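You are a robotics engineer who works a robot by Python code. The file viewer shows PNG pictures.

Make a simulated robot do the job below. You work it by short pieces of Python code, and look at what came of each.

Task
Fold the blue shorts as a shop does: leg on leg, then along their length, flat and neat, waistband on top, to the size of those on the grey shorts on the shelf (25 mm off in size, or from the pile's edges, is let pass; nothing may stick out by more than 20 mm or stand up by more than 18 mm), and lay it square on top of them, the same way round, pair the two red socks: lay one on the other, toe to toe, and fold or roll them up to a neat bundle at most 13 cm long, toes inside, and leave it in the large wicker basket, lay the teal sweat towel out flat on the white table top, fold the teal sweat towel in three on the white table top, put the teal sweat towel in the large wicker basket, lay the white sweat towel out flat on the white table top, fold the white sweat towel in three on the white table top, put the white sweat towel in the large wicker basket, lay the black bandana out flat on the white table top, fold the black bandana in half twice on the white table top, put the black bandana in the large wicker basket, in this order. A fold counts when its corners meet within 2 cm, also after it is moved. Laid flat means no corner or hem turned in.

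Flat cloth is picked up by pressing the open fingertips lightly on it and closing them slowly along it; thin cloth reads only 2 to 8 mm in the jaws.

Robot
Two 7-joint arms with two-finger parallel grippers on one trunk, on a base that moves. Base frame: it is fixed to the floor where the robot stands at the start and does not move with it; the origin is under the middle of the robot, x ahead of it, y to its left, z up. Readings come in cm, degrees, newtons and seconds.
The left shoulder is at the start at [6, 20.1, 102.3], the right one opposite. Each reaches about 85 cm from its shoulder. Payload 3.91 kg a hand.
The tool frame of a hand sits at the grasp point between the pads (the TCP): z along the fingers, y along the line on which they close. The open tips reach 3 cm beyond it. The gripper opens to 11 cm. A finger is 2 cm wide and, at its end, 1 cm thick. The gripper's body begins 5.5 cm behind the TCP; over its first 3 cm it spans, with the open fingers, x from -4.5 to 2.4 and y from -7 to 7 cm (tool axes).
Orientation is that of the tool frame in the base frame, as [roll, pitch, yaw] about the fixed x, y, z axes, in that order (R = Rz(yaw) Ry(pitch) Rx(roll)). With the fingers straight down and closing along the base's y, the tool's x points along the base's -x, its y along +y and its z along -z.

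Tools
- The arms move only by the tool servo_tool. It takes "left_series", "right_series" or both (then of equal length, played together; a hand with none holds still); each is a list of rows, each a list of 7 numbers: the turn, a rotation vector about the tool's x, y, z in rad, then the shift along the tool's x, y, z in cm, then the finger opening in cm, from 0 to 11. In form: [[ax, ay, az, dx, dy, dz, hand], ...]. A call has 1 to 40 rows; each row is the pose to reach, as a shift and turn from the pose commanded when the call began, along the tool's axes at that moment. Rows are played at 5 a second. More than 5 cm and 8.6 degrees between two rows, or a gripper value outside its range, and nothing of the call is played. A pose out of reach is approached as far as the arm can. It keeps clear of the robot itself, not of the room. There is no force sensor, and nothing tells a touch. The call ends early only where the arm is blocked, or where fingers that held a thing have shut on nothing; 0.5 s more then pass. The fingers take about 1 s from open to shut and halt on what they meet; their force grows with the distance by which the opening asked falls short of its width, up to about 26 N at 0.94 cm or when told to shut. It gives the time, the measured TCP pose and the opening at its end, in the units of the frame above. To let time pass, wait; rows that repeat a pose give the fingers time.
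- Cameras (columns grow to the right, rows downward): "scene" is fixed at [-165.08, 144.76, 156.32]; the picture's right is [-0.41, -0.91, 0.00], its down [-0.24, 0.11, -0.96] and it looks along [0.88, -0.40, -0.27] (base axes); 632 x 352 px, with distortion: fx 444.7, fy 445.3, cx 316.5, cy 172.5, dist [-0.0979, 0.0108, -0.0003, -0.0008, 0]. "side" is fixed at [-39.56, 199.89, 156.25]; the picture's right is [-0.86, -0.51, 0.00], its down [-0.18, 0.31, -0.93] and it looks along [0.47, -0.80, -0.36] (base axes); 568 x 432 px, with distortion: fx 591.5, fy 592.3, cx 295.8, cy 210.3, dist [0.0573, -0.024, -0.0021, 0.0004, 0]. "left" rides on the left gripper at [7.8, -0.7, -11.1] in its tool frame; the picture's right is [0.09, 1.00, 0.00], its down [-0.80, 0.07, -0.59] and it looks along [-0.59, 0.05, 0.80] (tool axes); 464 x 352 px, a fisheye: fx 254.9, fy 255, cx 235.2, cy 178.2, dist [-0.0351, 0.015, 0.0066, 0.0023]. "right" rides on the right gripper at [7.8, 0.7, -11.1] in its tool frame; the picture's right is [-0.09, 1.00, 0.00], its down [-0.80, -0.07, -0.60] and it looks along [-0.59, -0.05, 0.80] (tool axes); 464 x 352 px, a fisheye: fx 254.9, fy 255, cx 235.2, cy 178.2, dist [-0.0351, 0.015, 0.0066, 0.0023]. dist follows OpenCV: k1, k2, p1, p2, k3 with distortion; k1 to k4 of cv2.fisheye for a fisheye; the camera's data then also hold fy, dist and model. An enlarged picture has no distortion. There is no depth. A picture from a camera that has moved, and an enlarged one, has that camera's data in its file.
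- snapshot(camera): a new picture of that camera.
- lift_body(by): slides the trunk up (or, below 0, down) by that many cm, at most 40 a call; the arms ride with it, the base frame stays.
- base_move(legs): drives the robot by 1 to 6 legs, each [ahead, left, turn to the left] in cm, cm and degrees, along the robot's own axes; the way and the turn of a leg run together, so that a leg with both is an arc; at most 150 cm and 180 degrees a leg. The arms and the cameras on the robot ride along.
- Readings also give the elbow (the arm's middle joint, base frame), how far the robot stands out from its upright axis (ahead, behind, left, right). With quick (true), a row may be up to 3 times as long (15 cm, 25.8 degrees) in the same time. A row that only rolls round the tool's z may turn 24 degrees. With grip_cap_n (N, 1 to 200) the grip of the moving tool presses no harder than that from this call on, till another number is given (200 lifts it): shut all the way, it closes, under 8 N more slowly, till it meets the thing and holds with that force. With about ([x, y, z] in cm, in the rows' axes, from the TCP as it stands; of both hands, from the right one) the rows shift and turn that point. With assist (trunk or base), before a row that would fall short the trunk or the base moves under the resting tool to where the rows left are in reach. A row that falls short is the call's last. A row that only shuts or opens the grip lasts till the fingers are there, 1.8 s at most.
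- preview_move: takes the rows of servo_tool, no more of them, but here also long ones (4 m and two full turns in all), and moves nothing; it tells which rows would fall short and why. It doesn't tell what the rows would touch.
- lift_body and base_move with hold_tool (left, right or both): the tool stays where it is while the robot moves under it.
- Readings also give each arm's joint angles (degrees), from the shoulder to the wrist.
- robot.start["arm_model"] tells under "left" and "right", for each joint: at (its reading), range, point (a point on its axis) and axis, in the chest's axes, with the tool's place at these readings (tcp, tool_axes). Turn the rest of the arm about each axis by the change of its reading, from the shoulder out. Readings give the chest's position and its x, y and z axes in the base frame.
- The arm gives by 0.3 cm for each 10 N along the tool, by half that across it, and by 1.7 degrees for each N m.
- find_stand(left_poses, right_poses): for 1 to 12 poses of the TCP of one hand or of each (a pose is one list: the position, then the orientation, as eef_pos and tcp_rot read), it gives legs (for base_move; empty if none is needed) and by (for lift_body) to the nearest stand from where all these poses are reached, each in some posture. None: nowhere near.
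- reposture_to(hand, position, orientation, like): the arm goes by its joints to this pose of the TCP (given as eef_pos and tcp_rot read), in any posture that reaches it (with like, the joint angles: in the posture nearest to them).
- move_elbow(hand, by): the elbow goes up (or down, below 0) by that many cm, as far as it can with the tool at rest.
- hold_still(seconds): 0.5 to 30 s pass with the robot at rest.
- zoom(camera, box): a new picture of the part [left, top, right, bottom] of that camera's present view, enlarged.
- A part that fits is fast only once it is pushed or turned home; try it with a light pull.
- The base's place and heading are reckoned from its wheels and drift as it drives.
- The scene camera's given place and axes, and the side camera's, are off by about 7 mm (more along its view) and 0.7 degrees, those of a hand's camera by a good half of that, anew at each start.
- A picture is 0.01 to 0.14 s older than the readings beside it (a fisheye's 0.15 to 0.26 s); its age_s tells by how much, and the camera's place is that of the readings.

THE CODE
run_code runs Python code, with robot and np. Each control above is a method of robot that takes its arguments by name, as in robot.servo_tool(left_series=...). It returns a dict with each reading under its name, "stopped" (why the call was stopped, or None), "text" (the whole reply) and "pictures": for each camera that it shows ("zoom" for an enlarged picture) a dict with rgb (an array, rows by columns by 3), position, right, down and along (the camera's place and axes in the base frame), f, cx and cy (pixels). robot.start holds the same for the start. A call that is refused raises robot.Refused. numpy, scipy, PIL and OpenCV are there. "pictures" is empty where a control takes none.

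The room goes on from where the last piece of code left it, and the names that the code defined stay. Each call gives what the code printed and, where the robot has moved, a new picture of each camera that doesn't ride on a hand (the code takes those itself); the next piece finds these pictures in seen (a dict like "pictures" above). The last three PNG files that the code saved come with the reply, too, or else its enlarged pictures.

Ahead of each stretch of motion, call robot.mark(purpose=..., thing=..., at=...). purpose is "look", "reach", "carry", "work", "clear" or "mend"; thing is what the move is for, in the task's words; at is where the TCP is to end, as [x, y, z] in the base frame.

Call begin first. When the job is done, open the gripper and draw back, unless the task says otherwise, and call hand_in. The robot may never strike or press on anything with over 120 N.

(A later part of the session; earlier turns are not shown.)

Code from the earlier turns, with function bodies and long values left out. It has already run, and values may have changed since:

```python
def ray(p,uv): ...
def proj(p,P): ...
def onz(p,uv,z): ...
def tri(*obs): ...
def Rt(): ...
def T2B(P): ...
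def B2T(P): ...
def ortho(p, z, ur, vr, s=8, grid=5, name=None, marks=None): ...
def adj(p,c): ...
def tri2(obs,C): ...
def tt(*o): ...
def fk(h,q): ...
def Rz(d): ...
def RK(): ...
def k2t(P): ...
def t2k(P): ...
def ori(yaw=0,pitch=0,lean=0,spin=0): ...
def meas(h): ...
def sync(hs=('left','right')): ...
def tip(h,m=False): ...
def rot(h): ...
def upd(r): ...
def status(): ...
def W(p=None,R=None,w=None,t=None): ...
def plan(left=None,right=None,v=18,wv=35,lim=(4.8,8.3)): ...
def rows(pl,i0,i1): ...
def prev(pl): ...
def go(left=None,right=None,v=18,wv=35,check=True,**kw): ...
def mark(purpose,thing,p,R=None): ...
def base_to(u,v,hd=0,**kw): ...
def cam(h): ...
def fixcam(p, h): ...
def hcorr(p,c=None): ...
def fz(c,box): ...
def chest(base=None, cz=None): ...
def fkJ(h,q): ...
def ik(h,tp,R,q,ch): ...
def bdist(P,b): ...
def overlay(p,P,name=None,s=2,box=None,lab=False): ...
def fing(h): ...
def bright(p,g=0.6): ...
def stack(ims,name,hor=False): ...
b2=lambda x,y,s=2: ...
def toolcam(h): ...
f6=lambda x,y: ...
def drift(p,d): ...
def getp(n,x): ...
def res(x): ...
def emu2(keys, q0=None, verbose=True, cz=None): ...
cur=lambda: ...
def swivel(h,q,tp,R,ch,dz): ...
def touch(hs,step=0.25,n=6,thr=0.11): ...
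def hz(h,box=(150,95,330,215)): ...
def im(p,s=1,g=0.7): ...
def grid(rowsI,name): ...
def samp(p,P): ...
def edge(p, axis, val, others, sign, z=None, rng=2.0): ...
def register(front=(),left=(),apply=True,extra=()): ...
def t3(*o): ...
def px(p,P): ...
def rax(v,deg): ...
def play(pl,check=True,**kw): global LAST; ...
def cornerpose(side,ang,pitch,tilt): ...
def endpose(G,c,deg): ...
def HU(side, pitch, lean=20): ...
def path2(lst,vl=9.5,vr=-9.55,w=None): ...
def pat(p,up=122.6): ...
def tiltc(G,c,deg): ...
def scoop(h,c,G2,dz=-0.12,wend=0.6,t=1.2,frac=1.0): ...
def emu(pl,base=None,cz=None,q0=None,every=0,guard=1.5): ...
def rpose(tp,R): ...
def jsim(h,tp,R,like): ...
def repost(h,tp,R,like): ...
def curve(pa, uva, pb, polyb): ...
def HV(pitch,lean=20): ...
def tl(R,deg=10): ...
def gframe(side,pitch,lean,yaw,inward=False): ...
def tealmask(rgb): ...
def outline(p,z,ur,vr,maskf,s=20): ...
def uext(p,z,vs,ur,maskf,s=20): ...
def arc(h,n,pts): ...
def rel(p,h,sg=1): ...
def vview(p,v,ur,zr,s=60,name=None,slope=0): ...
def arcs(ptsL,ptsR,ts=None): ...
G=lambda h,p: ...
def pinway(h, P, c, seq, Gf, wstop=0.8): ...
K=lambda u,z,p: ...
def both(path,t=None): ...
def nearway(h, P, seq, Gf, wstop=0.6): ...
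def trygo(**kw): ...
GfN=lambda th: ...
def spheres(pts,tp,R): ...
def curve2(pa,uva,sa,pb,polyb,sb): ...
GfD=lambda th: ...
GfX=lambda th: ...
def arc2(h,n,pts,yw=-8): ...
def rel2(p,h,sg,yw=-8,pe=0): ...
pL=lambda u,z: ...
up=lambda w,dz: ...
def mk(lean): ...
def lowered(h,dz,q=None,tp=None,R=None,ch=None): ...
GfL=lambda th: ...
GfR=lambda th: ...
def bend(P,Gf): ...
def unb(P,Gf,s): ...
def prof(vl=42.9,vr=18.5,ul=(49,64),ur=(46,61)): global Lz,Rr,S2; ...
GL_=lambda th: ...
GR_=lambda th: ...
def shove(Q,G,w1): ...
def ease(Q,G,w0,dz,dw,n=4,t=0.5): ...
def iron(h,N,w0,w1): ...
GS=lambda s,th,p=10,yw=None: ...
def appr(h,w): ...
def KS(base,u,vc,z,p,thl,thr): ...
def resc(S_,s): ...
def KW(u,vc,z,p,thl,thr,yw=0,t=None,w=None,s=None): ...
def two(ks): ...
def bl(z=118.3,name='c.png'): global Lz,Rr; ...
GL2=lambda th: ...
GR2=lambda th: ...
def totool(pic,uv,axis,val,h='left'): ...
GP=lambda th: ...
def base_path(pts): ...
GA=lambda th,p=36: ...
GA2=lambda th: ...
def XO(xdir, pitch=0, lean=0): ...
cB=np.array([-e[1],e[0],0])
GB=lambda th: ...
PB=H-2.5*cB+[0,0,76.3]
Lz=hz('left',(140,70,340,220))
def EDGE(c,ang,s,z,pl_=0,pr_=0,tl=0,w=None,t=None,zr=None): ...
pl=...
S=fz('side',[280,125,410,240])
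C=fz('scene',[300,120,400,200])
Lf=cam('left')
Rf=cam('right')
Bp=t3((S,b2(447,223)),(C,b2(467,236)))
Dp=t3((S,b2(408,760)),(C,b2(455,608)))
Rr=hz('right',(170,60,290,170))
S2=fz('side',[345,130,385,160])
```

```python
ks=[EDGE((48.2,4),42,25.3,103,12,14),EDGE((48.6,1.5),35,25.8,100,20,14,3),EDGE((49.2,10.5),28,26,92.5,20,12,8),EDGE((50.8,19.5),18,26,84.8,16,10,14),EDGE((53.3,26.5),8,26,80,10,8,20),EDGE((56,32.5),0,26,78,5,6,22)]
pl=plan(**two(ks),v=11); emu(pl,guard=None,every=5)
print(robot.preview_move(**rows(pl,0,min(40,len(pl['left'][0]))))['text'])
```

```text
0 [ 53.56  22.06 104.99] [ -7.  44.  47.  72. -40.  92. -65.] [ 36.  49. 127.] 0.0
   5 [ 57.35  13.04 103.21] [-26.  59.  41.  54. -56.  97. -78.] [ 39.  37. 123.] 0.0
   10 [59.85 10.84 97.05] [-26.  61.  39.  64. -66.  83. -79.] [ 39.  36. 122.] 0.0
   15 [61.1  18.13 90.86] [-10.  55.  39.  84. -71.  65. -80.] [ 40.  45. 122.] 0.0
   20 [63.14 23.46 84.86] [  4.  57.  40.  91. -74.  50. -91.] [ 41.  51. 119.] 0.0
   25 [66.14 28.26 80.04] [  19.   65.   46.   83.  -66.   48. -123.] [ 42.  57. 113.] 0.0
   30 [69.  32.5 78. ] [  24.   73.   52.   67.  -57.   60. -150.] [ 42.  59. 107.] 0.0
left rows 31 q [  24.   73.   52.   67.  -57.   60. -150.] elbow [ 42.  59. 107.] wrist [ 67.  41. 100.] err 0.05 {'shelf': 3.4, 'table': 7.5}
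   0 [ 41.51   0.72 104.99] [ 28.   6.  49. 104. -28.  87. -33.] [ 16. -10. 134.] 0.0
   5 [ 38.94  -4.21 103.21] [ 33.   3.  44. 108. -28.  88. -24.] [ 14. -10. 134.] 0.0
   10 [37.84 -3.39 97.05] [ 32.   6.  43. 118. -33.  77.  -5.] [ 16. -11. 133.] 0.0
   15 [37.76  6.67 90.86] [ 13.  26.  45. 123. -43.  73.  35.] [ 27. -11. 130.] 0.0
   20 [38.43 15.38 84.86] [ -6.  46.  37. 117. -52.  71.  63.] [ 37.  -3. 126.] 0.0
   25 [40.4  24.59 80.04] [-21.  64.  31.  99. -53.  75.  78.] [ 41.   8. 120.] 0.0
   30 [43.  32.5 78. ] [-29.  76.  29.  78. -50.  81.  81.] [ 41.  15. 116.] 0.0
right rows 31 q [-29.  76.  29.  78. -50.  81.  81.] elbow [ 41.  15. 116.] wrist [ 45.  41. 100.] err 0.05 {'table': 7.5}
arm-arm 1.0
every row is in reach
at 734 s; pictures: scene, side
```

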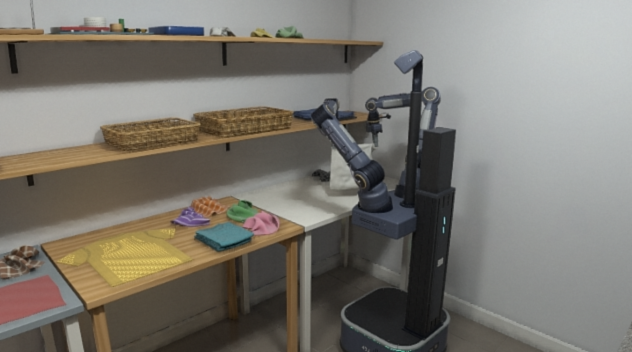

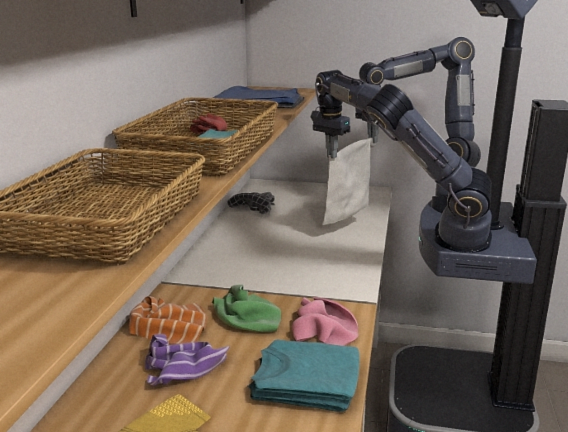

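```python
ks=[EDGE((47.8,4),44,25.3,103,6,6),EDGE((48.2,1.5),38,25.8,100,13,2,3),EDGE((48.8,10.5),30,26,92.5,14,0,8),EDGE((50.5,19.5),19,26,84.8,12,0,14),EDGE((53.3,26.5),8,26,80,8,3,20),EDGE((56,32.5),0,26,78,4,5,22)]
pl=plan(**two(ks),v=11); emu(pl,guard=2)
mark('work','white sweat towel',[69,32.5,78])
try: play(pl)
except RuntimeError as e: print(e)
status(); S=fz('side',[262,205,392,290]); im(S,2,1.0).save('a.png'); Lf=cam('left'); Rf=cam('right'); stack([im(Lf,1.5,1),im(Rf,1.5,1)],'c.png',hor=True); ortho(S,76.4,(36,76),(0,40),s=22,grid=2,name='b.png')
```

```text
left rows 30 q [  24.   74.   53.   65.  -57.   61. -151.] elbow [ 42.  59. 107.] wrist [ 67.  41. 100.] err 0.05 {'shelf': 2.7, 'table': 7.5}
right rows 30 q [-27.  77.  32.  79. -54.  83.  84.] elbow [ 42.  14. 115.] wrist [ 45.  41. 100.] err 0.05 {'table': 7.5}
arm-arm 2.4
t 740.9 base [ 6.64 23.24] 0.32 chest z 102.47
  left tip [69.06 32.57 77.97] dev [ 0.06  0.07 -0.03] 0.25 w 0.38 elbow [ 42.35  58.6  107.2 ] q [23.4, 73.4, 52.7, 65.5, -57.0, 61.5, -150.7]
  right tip [43.13 32.54 77.92] dev [ 0.13  0.04 -0.08] 0.28 w 0.43 elbow [ 41.88  14.33 115.2 ] q [-27.4, 76.3, 32.2, 78.8, -53.9, 82.9, 83.5]
at 741 s; pictures: scene, side, a.png, c.png, b.png
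```

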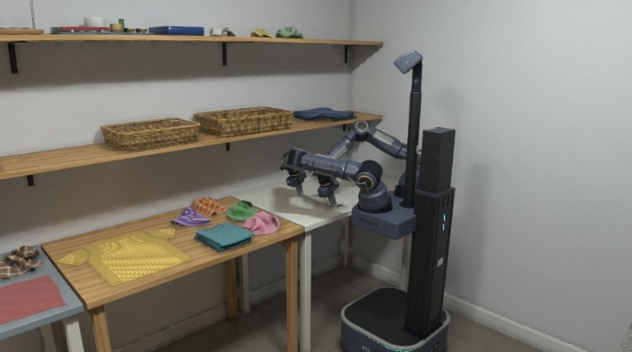

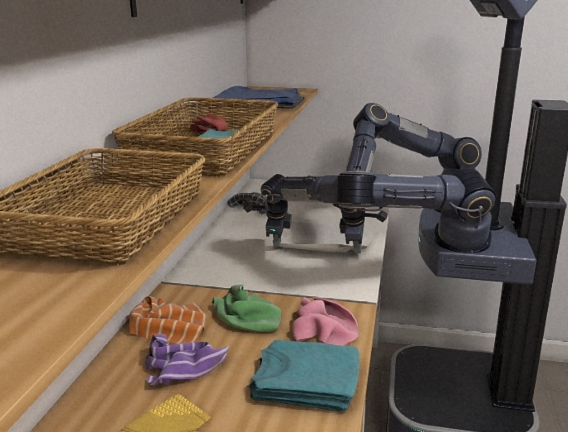

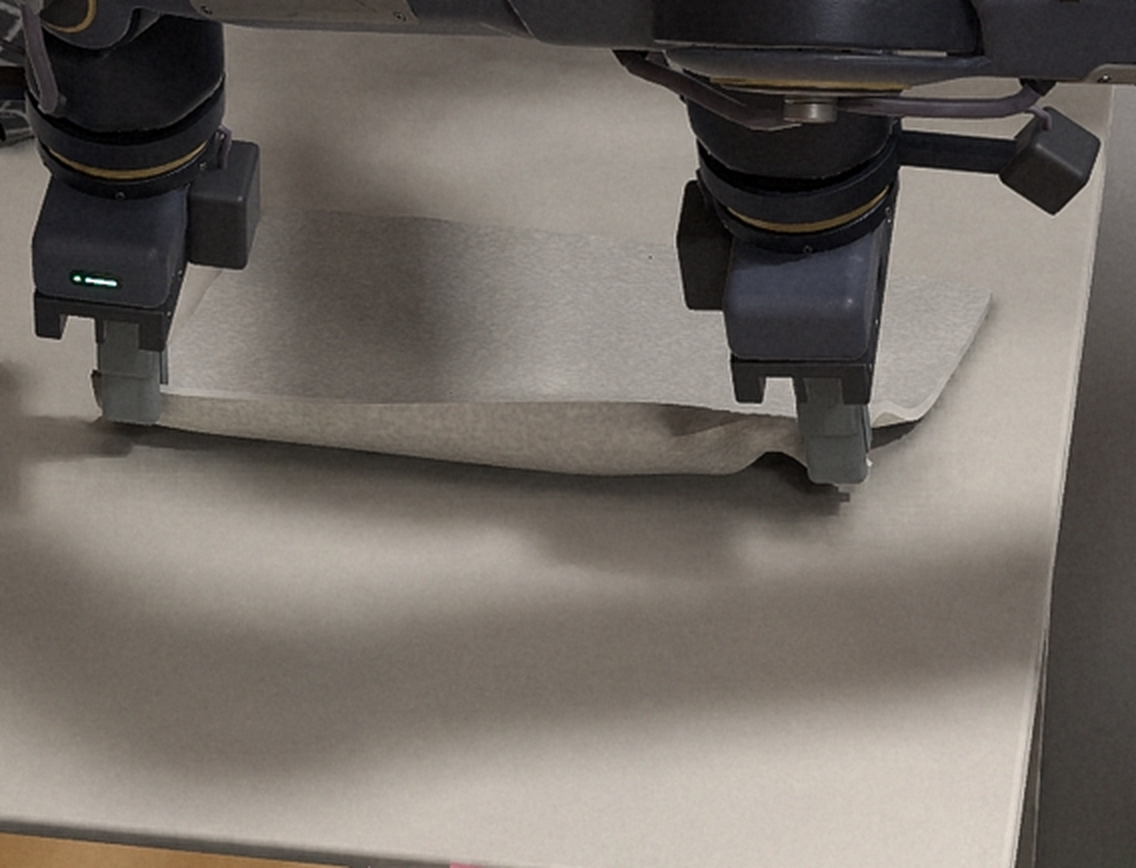

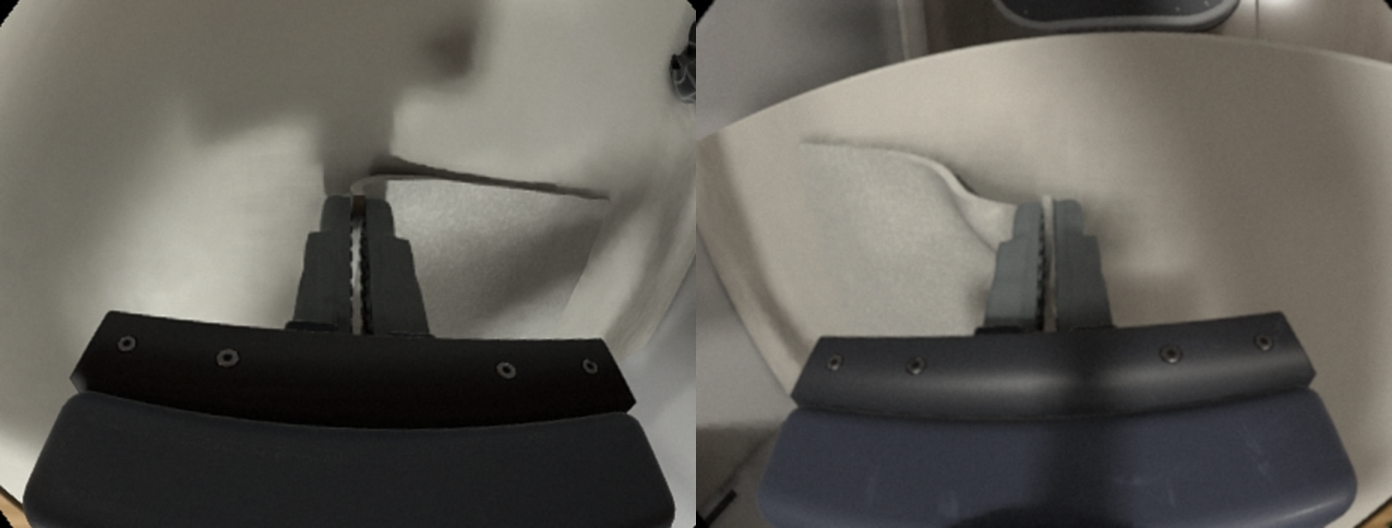

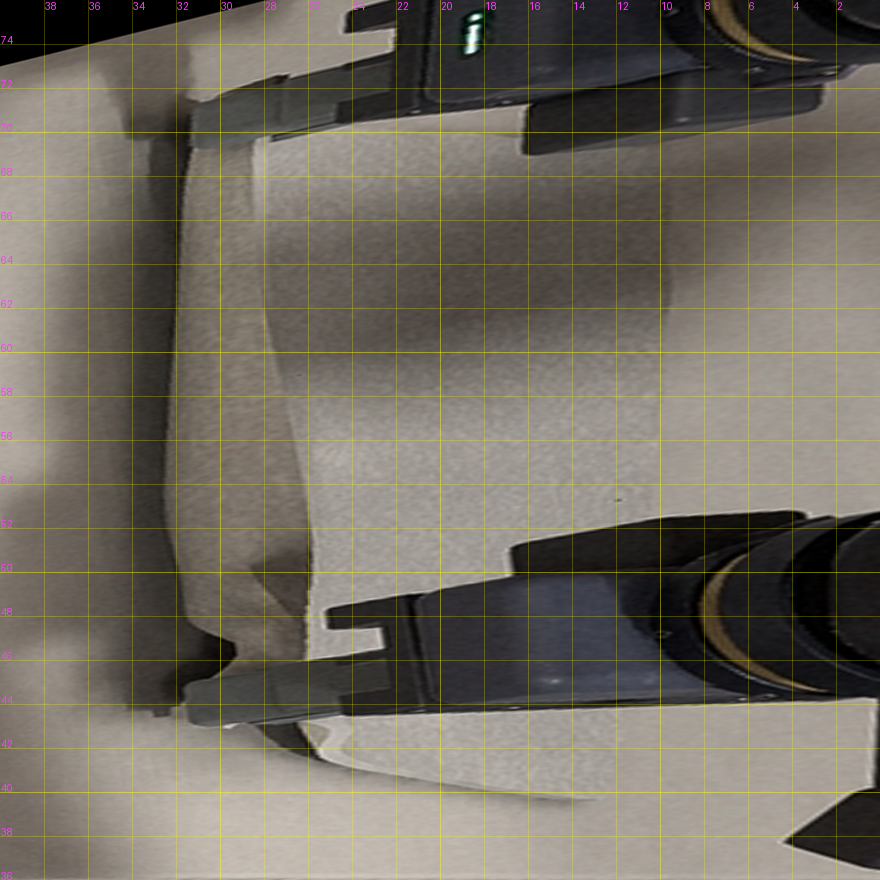

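```python
ks=[EDGE((56,32.7),0,26.2,77.4,4,5,22,t=0.5),EDGE((56,33.6),0,26.2,77.6,3,3,12,3.0,0.7),EDGE((56,37.2),0,26.4,77.7,3,3,8,3.3,0.8),EDGE((55.5,37.5),0,26,81,6,0,4,3.3,0.6)]
d=two(ks); d['left']+=[W([66,35,82.5],XO(45,8,0),3.4),W([67,33,82],gframe(1,8,3,-5),3.4)]; d['right']+=[W([47,22,85],XO(225,0,0),3.4),W([62,11,83],gframe(-1,8,3,-5),3.4)]
pl=plan(**d,v=14,wv=45); emu(pl,guard=1.5)
mark('clear','white sweat towel',[67,33,82])
try: play(pl)
except RuntimeError as e: print(e)
status(); S=fz('side',[262,205,392,290]); im(S,2,1.0).save('a.png'); Lf=cam('left'); Rf=cam('right'); stack([im(Lf,1.5,1),im(Rf,1.5,1)],'c.png',hor=True); ortho(S,76.4,(36,76),(0,40),s=22,grid=2,name='b.png')
```

```text
left rows 28 q [  9.  60.  35.  74. -57.  60. -54.] elbow [ 42.  53. 117.] wrist [ 64.  35. 105.] err 0.05 {'shelf': 2.3, 'table': 7.0, 'bfront': 5.4, 'bright': 5.4}
right rows 28 q [ 22.  59.  51.  89. -72.  66. -32.] elbow [ 40. -13. 115.] wrist [ 59.  10. 106.] err 0.04 {'shelf': 5.3, 'table': 6.9}
arm-arm 2.5
t 747.7 base [ 6.64 23.24] 0.32 chest z 102.44
  left tip [67.12 33.   81.95] dev [ 0.12  0.   -0.05] 0.17 w 3.28 elbow [ 41.52  53.34 116.7 ] q [9.2, 60.1, 35.0, 74.1, -57.2, 60.5, -53.7]
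  right tip [62.12 11.06 82.94] dev [ 0.12  0.06 -0.06] 0.26 w 3.4 elbow [ 39.72 -13.07 115.2 ] q [21.5, 58.9, 51.5, 88.7, -72.1, 66.7, -32.0]
at 748 s; pictures: scene, side, a.png, c.png, b.png
```

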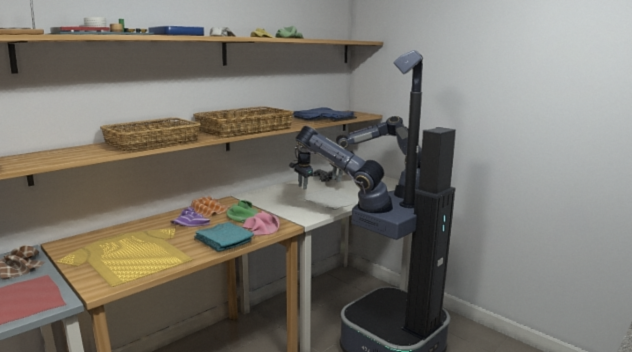

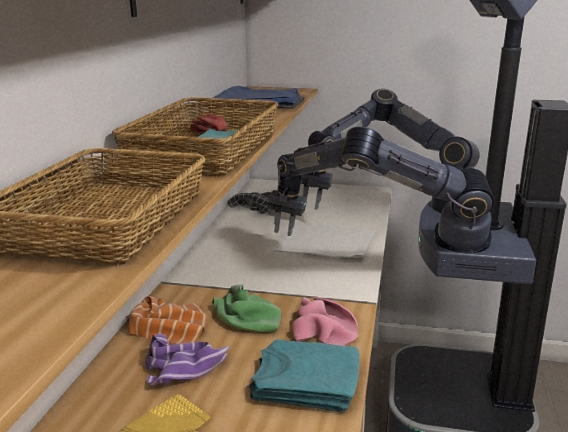

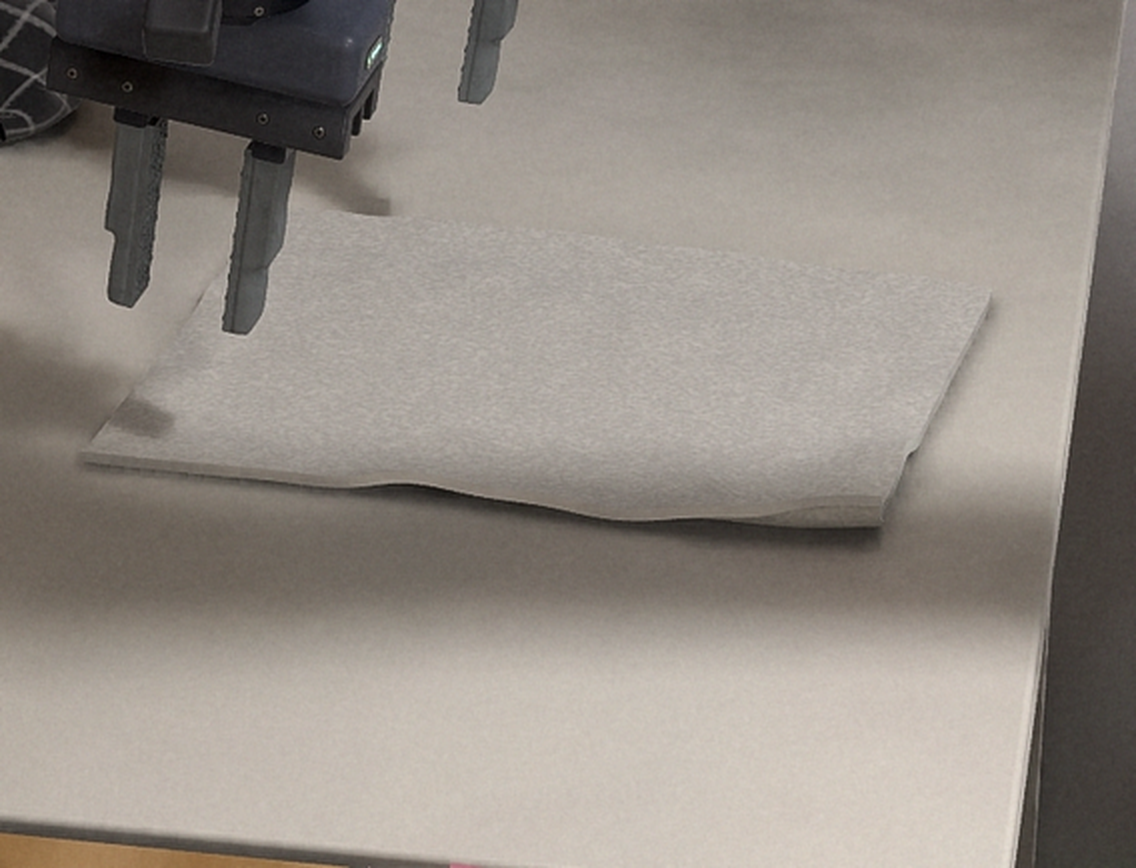

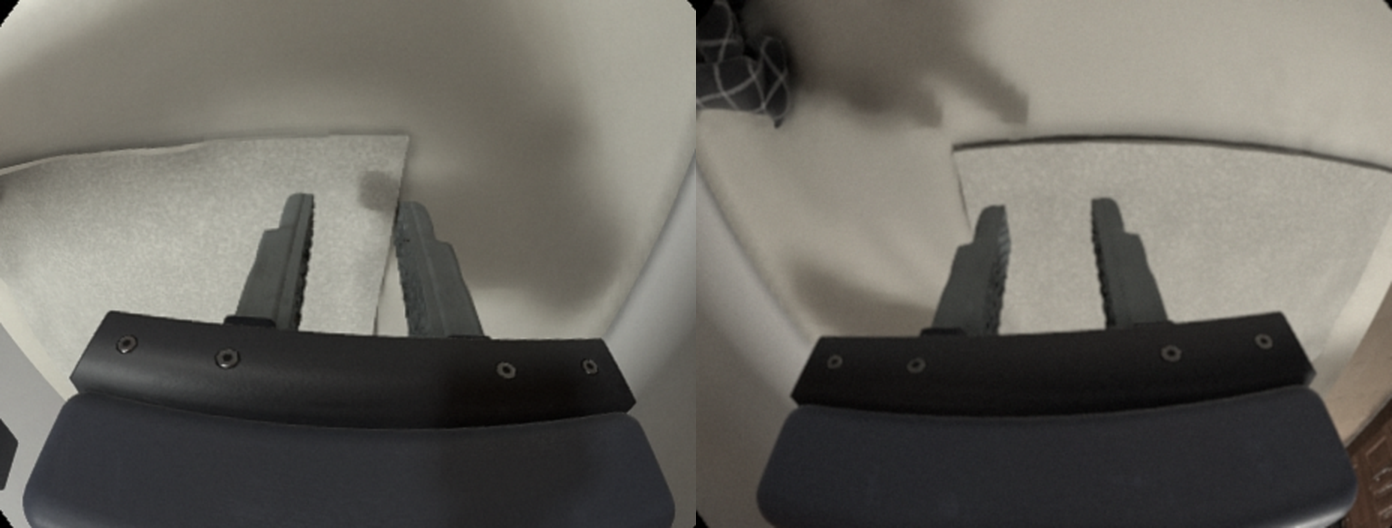

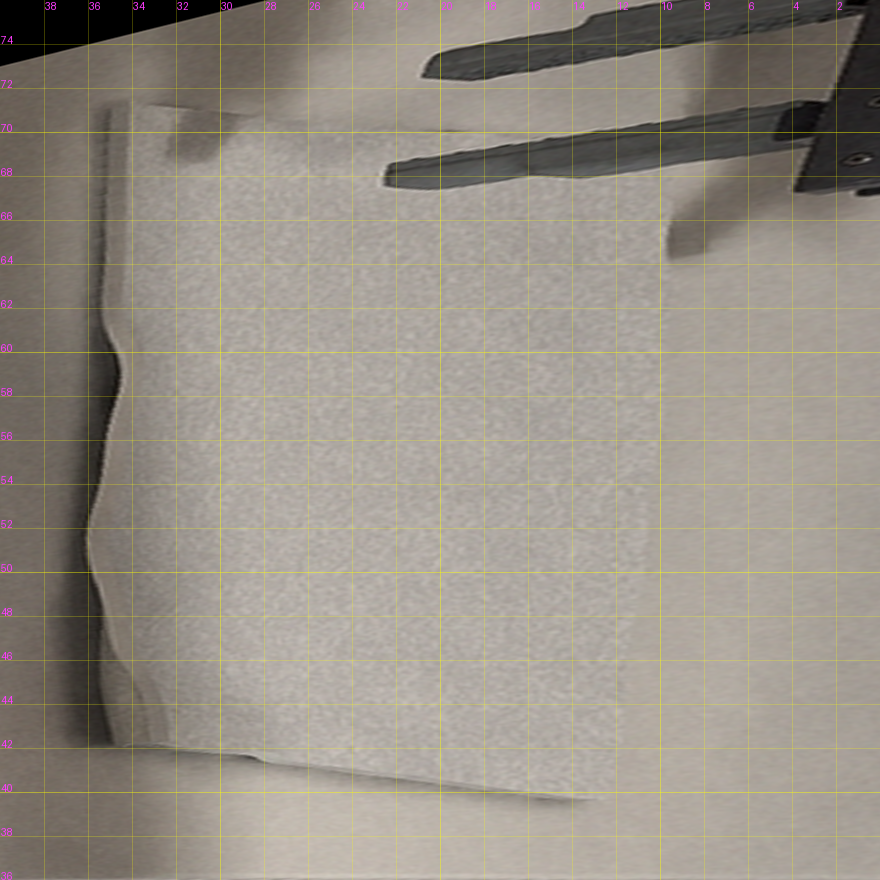

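```python
status()
```

```text
t 747.7 base [ 6.64 23.24] 0.32 chest z 102.44
  left tip [67.12 33.   81.95] dev [ 0.12  0.   -0.05] 0.17 w 3.28 elbow [ 41.52  53.34 116.7 ] q [9.2, 60.1, 35.0, 74.1, -57.2, 60.5, -53.7]
  right tip [62.12 11.06 82.94] dev [ 0.12  0.06 -0.06] 0.26 w 3.4 elbow [ 39.72 -13.07 115.2 ] q [21.5, 58.9, 51.5, 88.7, -72.1, 66.7, -32.0]
at 748 s; pictures: none, as the robot has not moved
```

```python
S=fz('side',[262,205,392,290]); L=cam('left'); Rr=cam('right')
im(S,1.5,1.0).save('a.png'); stack([im(L,2,1.0),im(Rr,2,1.0)],'b.png',hor=True)
stack([ortho(S,76.4,(34,78),(2,44),s=18),ortho(L,76.4,(34,78),(2,44),s=18)],'c.png',hor=True)
```

```text
at 748 s; pictures: a.png, b.png, c.png
```

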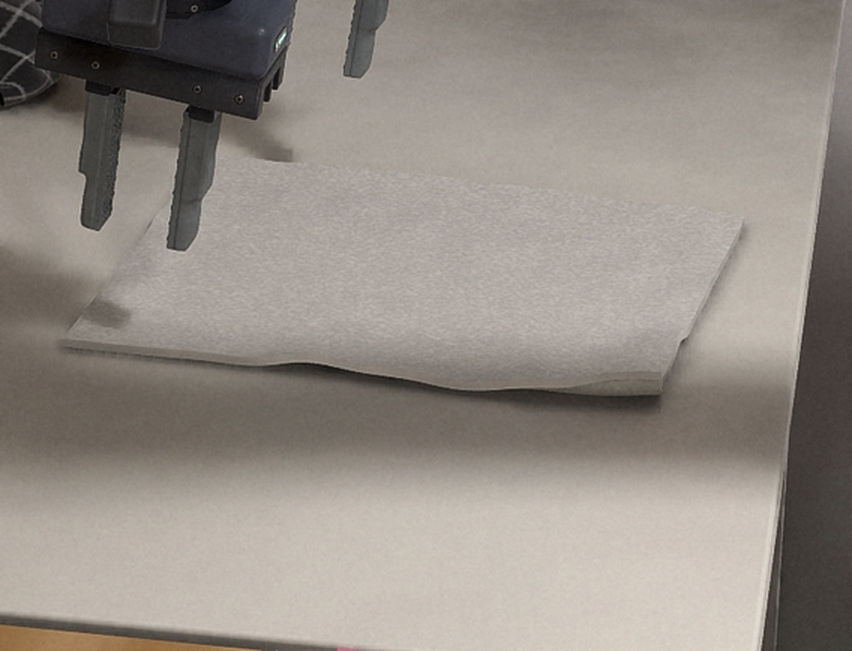

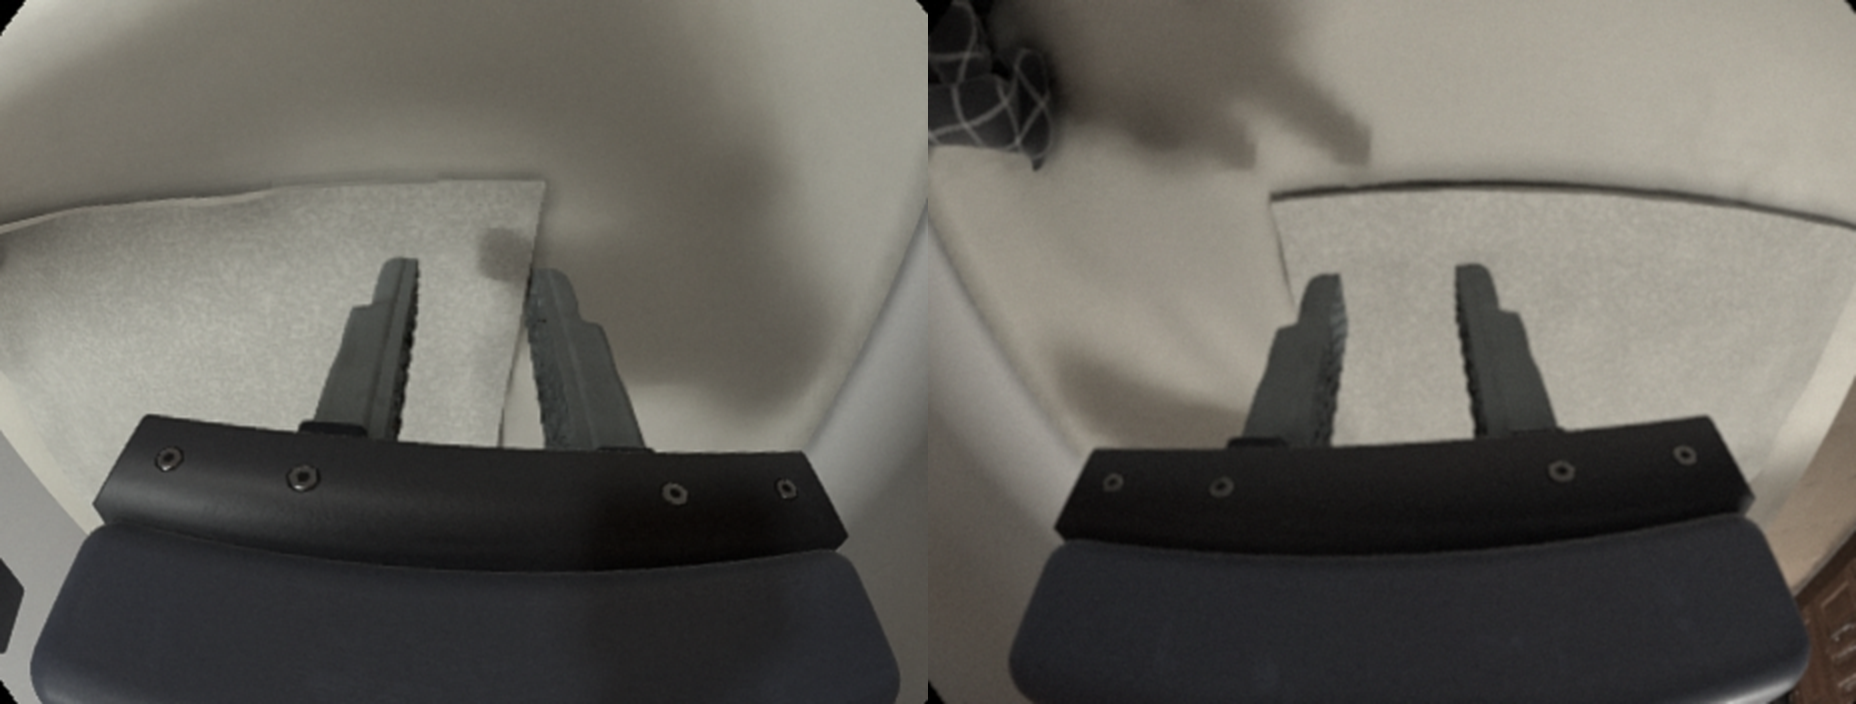

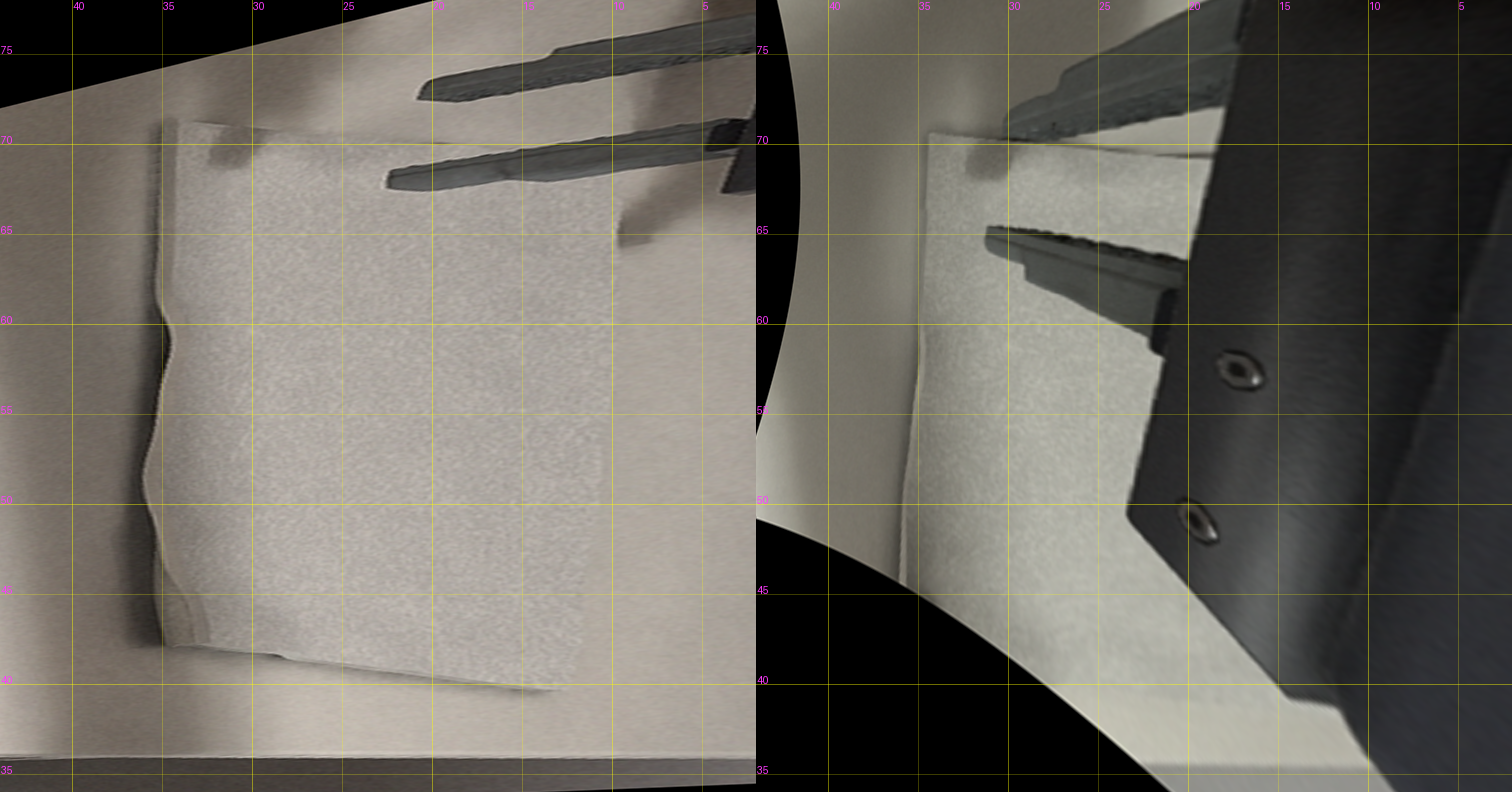

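```python
S2=fz('side',[335,245,385,283]); im(S2,1.5,1.0).save('a.png')
vview(S2,36.0,(39,64),(74,81),s=50,name='b.png',slope=-0.06)
Lz=hz('left',(0,60,130,160)); im(Lz,2,1.0).save('c.png')
```

```text
at 748 s; pictures: a.png, b.png, c.png
```

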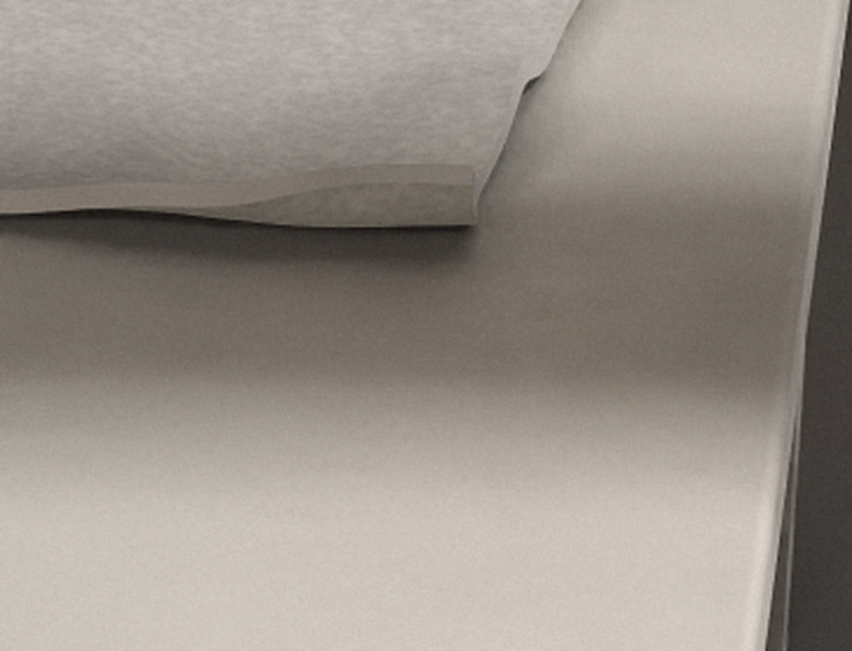

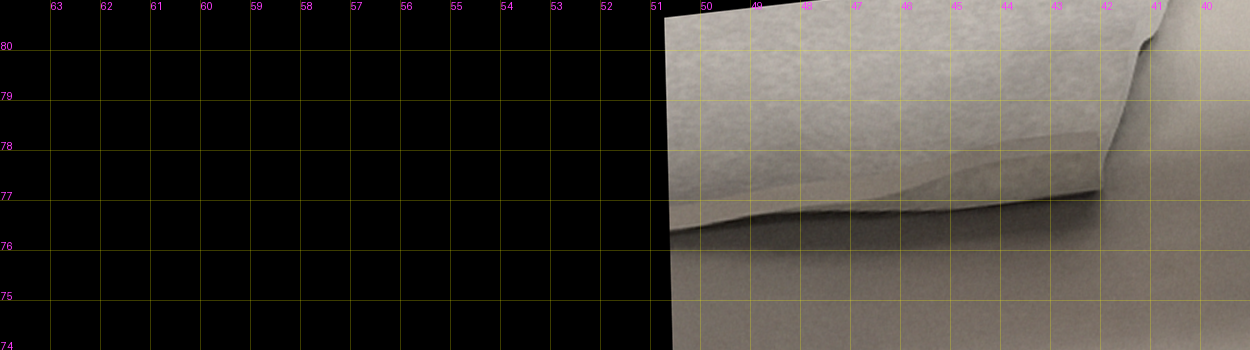

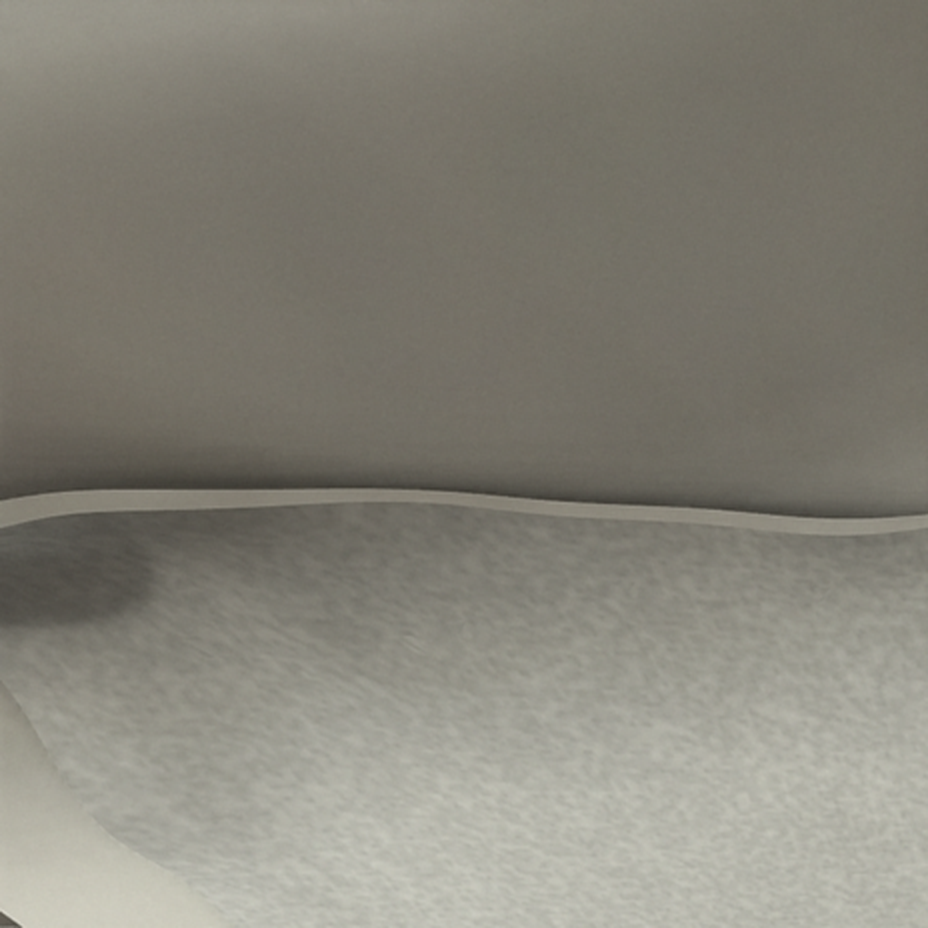

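```python
Lz=hz('left',(150,50,330,230)); Rz_=hz('right',(130,50,330,230))
stack([ortho(Lz,76.45,(62,75),(24,39),s=50,grid=1),ortho(Rz_,76.45,(60,73),(5,20),s=50,grid=1)],'a.png',hor=True)
ortho(Rr,76.45,(34,78),(2,44),s=20,name='b.png')
```

```text
at 748 s; pictures: a.png, b.png
```

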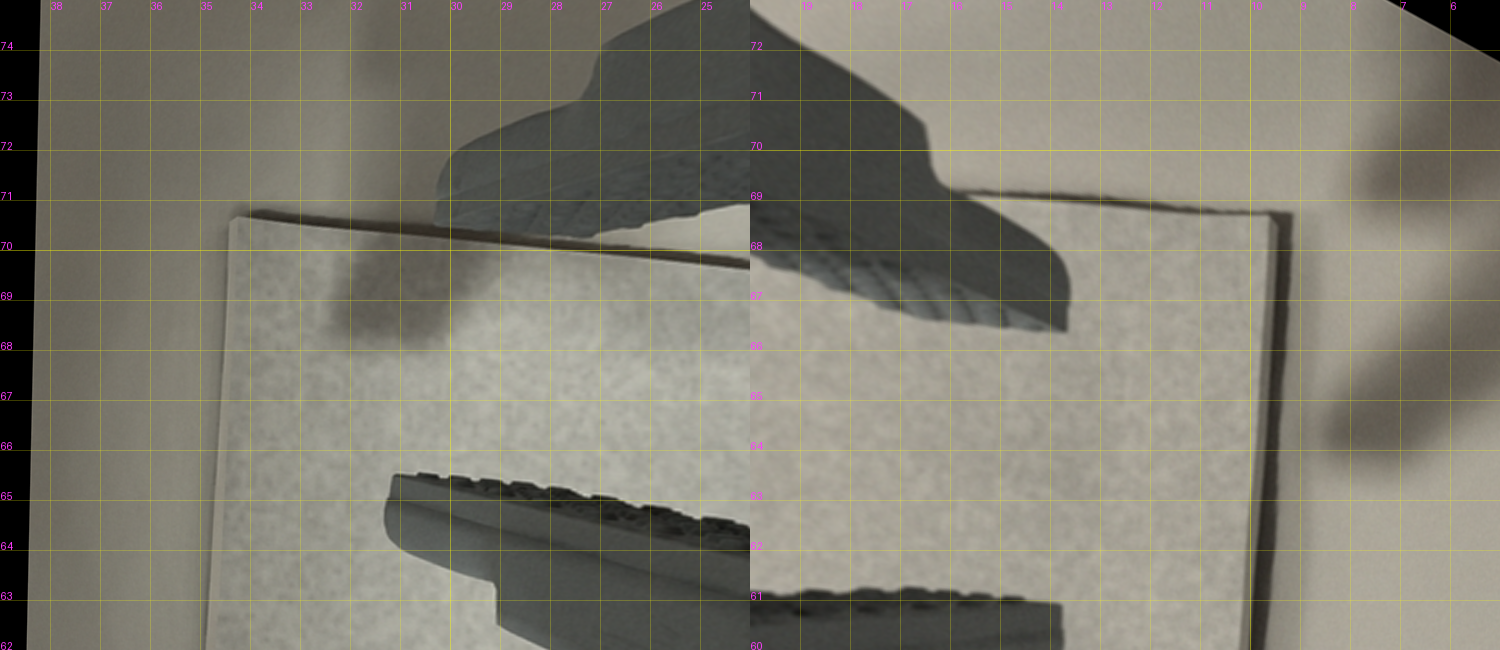

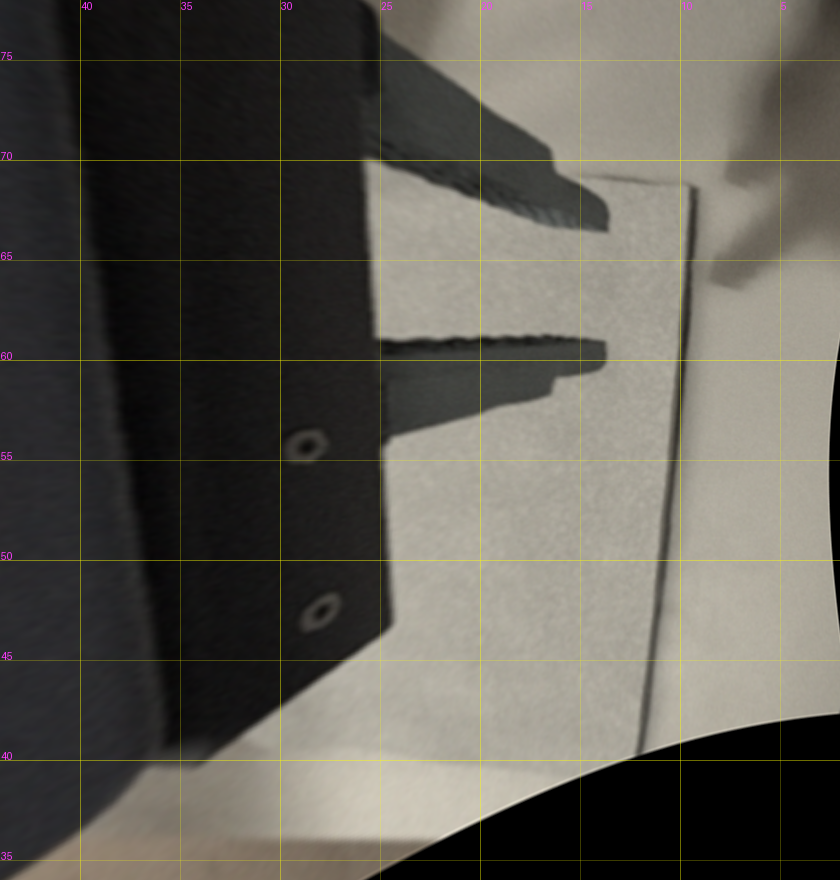

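```python
yw=-5; cc=np.array([np.cos(np.radians(yw)),np.sin(np.radians(yw)),0]); ee=np.array([-cc[1],cc[0],0])
mark('reach','white sweat towel',(43.6,32.3,79.5),gframe(1,3,3,yw))
pl=plan(left=[W((55,32,83),None,2.6),W((43.6,32.3,79.5),gframe(1,2,3,yw),2.0)],right=[W((51,12.5,84)),W((40.4,13.7,81.5),gframe(-1,3,3,yw),3.4)],v=20)
emu(pl); play(pl); status()
Lz=hz('left',(130,50,350,230)); Rz_=hz('right',(130,50,350,230)); S2=fz('side',[335,245,385,283])
stack([im(Lz,1.7,1.0),im(S2,1.3,1.0)],'a.png',hor=True)
stack([ortho(Lz,76.45,(37,52),(26,41),s=50,grid=1),ortho(Rz_,76.45,(35,50),(7,22),s=50,grid=1)],'b.png',hor=True)
```

```text
left rows 9 q [ 10.  43.  32. 122. -64.  43. -23.] elbow [ 36.  55. 124.] wrist [ 43.  34. 103.] err 0.04 {'shelf': 3.2, 'bfront': 6.0, 'bright': 6.1}
right rows 9 q [ 23.  48.  54. 129. -74.  57.  -0.] elbow [ 36. -14. 120.] wrist [ 39.  13. 105.] err 0.02 {'shelf': 6.0}
arm-arm 5.1
t 750.1 base [ 6.64 23.24] 0.32 chest z 102.37
  left tip [43.63 32.31 79.47] dev [ 0.03  0.01 -0.03] 0.22 w 2.08 elbow [ 35.47  55.46 124.1 ] q [10.3, 43.4, 33.1, 122.2, -64.7, 44.0, -22.2]
  right tip [40.42 13.8  81.45] dev [ 0.02  0.1  -0.05] 0.14 w 3.4 elbow [ 35.78 -14.28 120.3 ] q [23.5, 47.9, 54.5, 129.1, -74.8, 57.7, 0.3]
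at 750 s; pictures: scene, side, a.png, b.png
```

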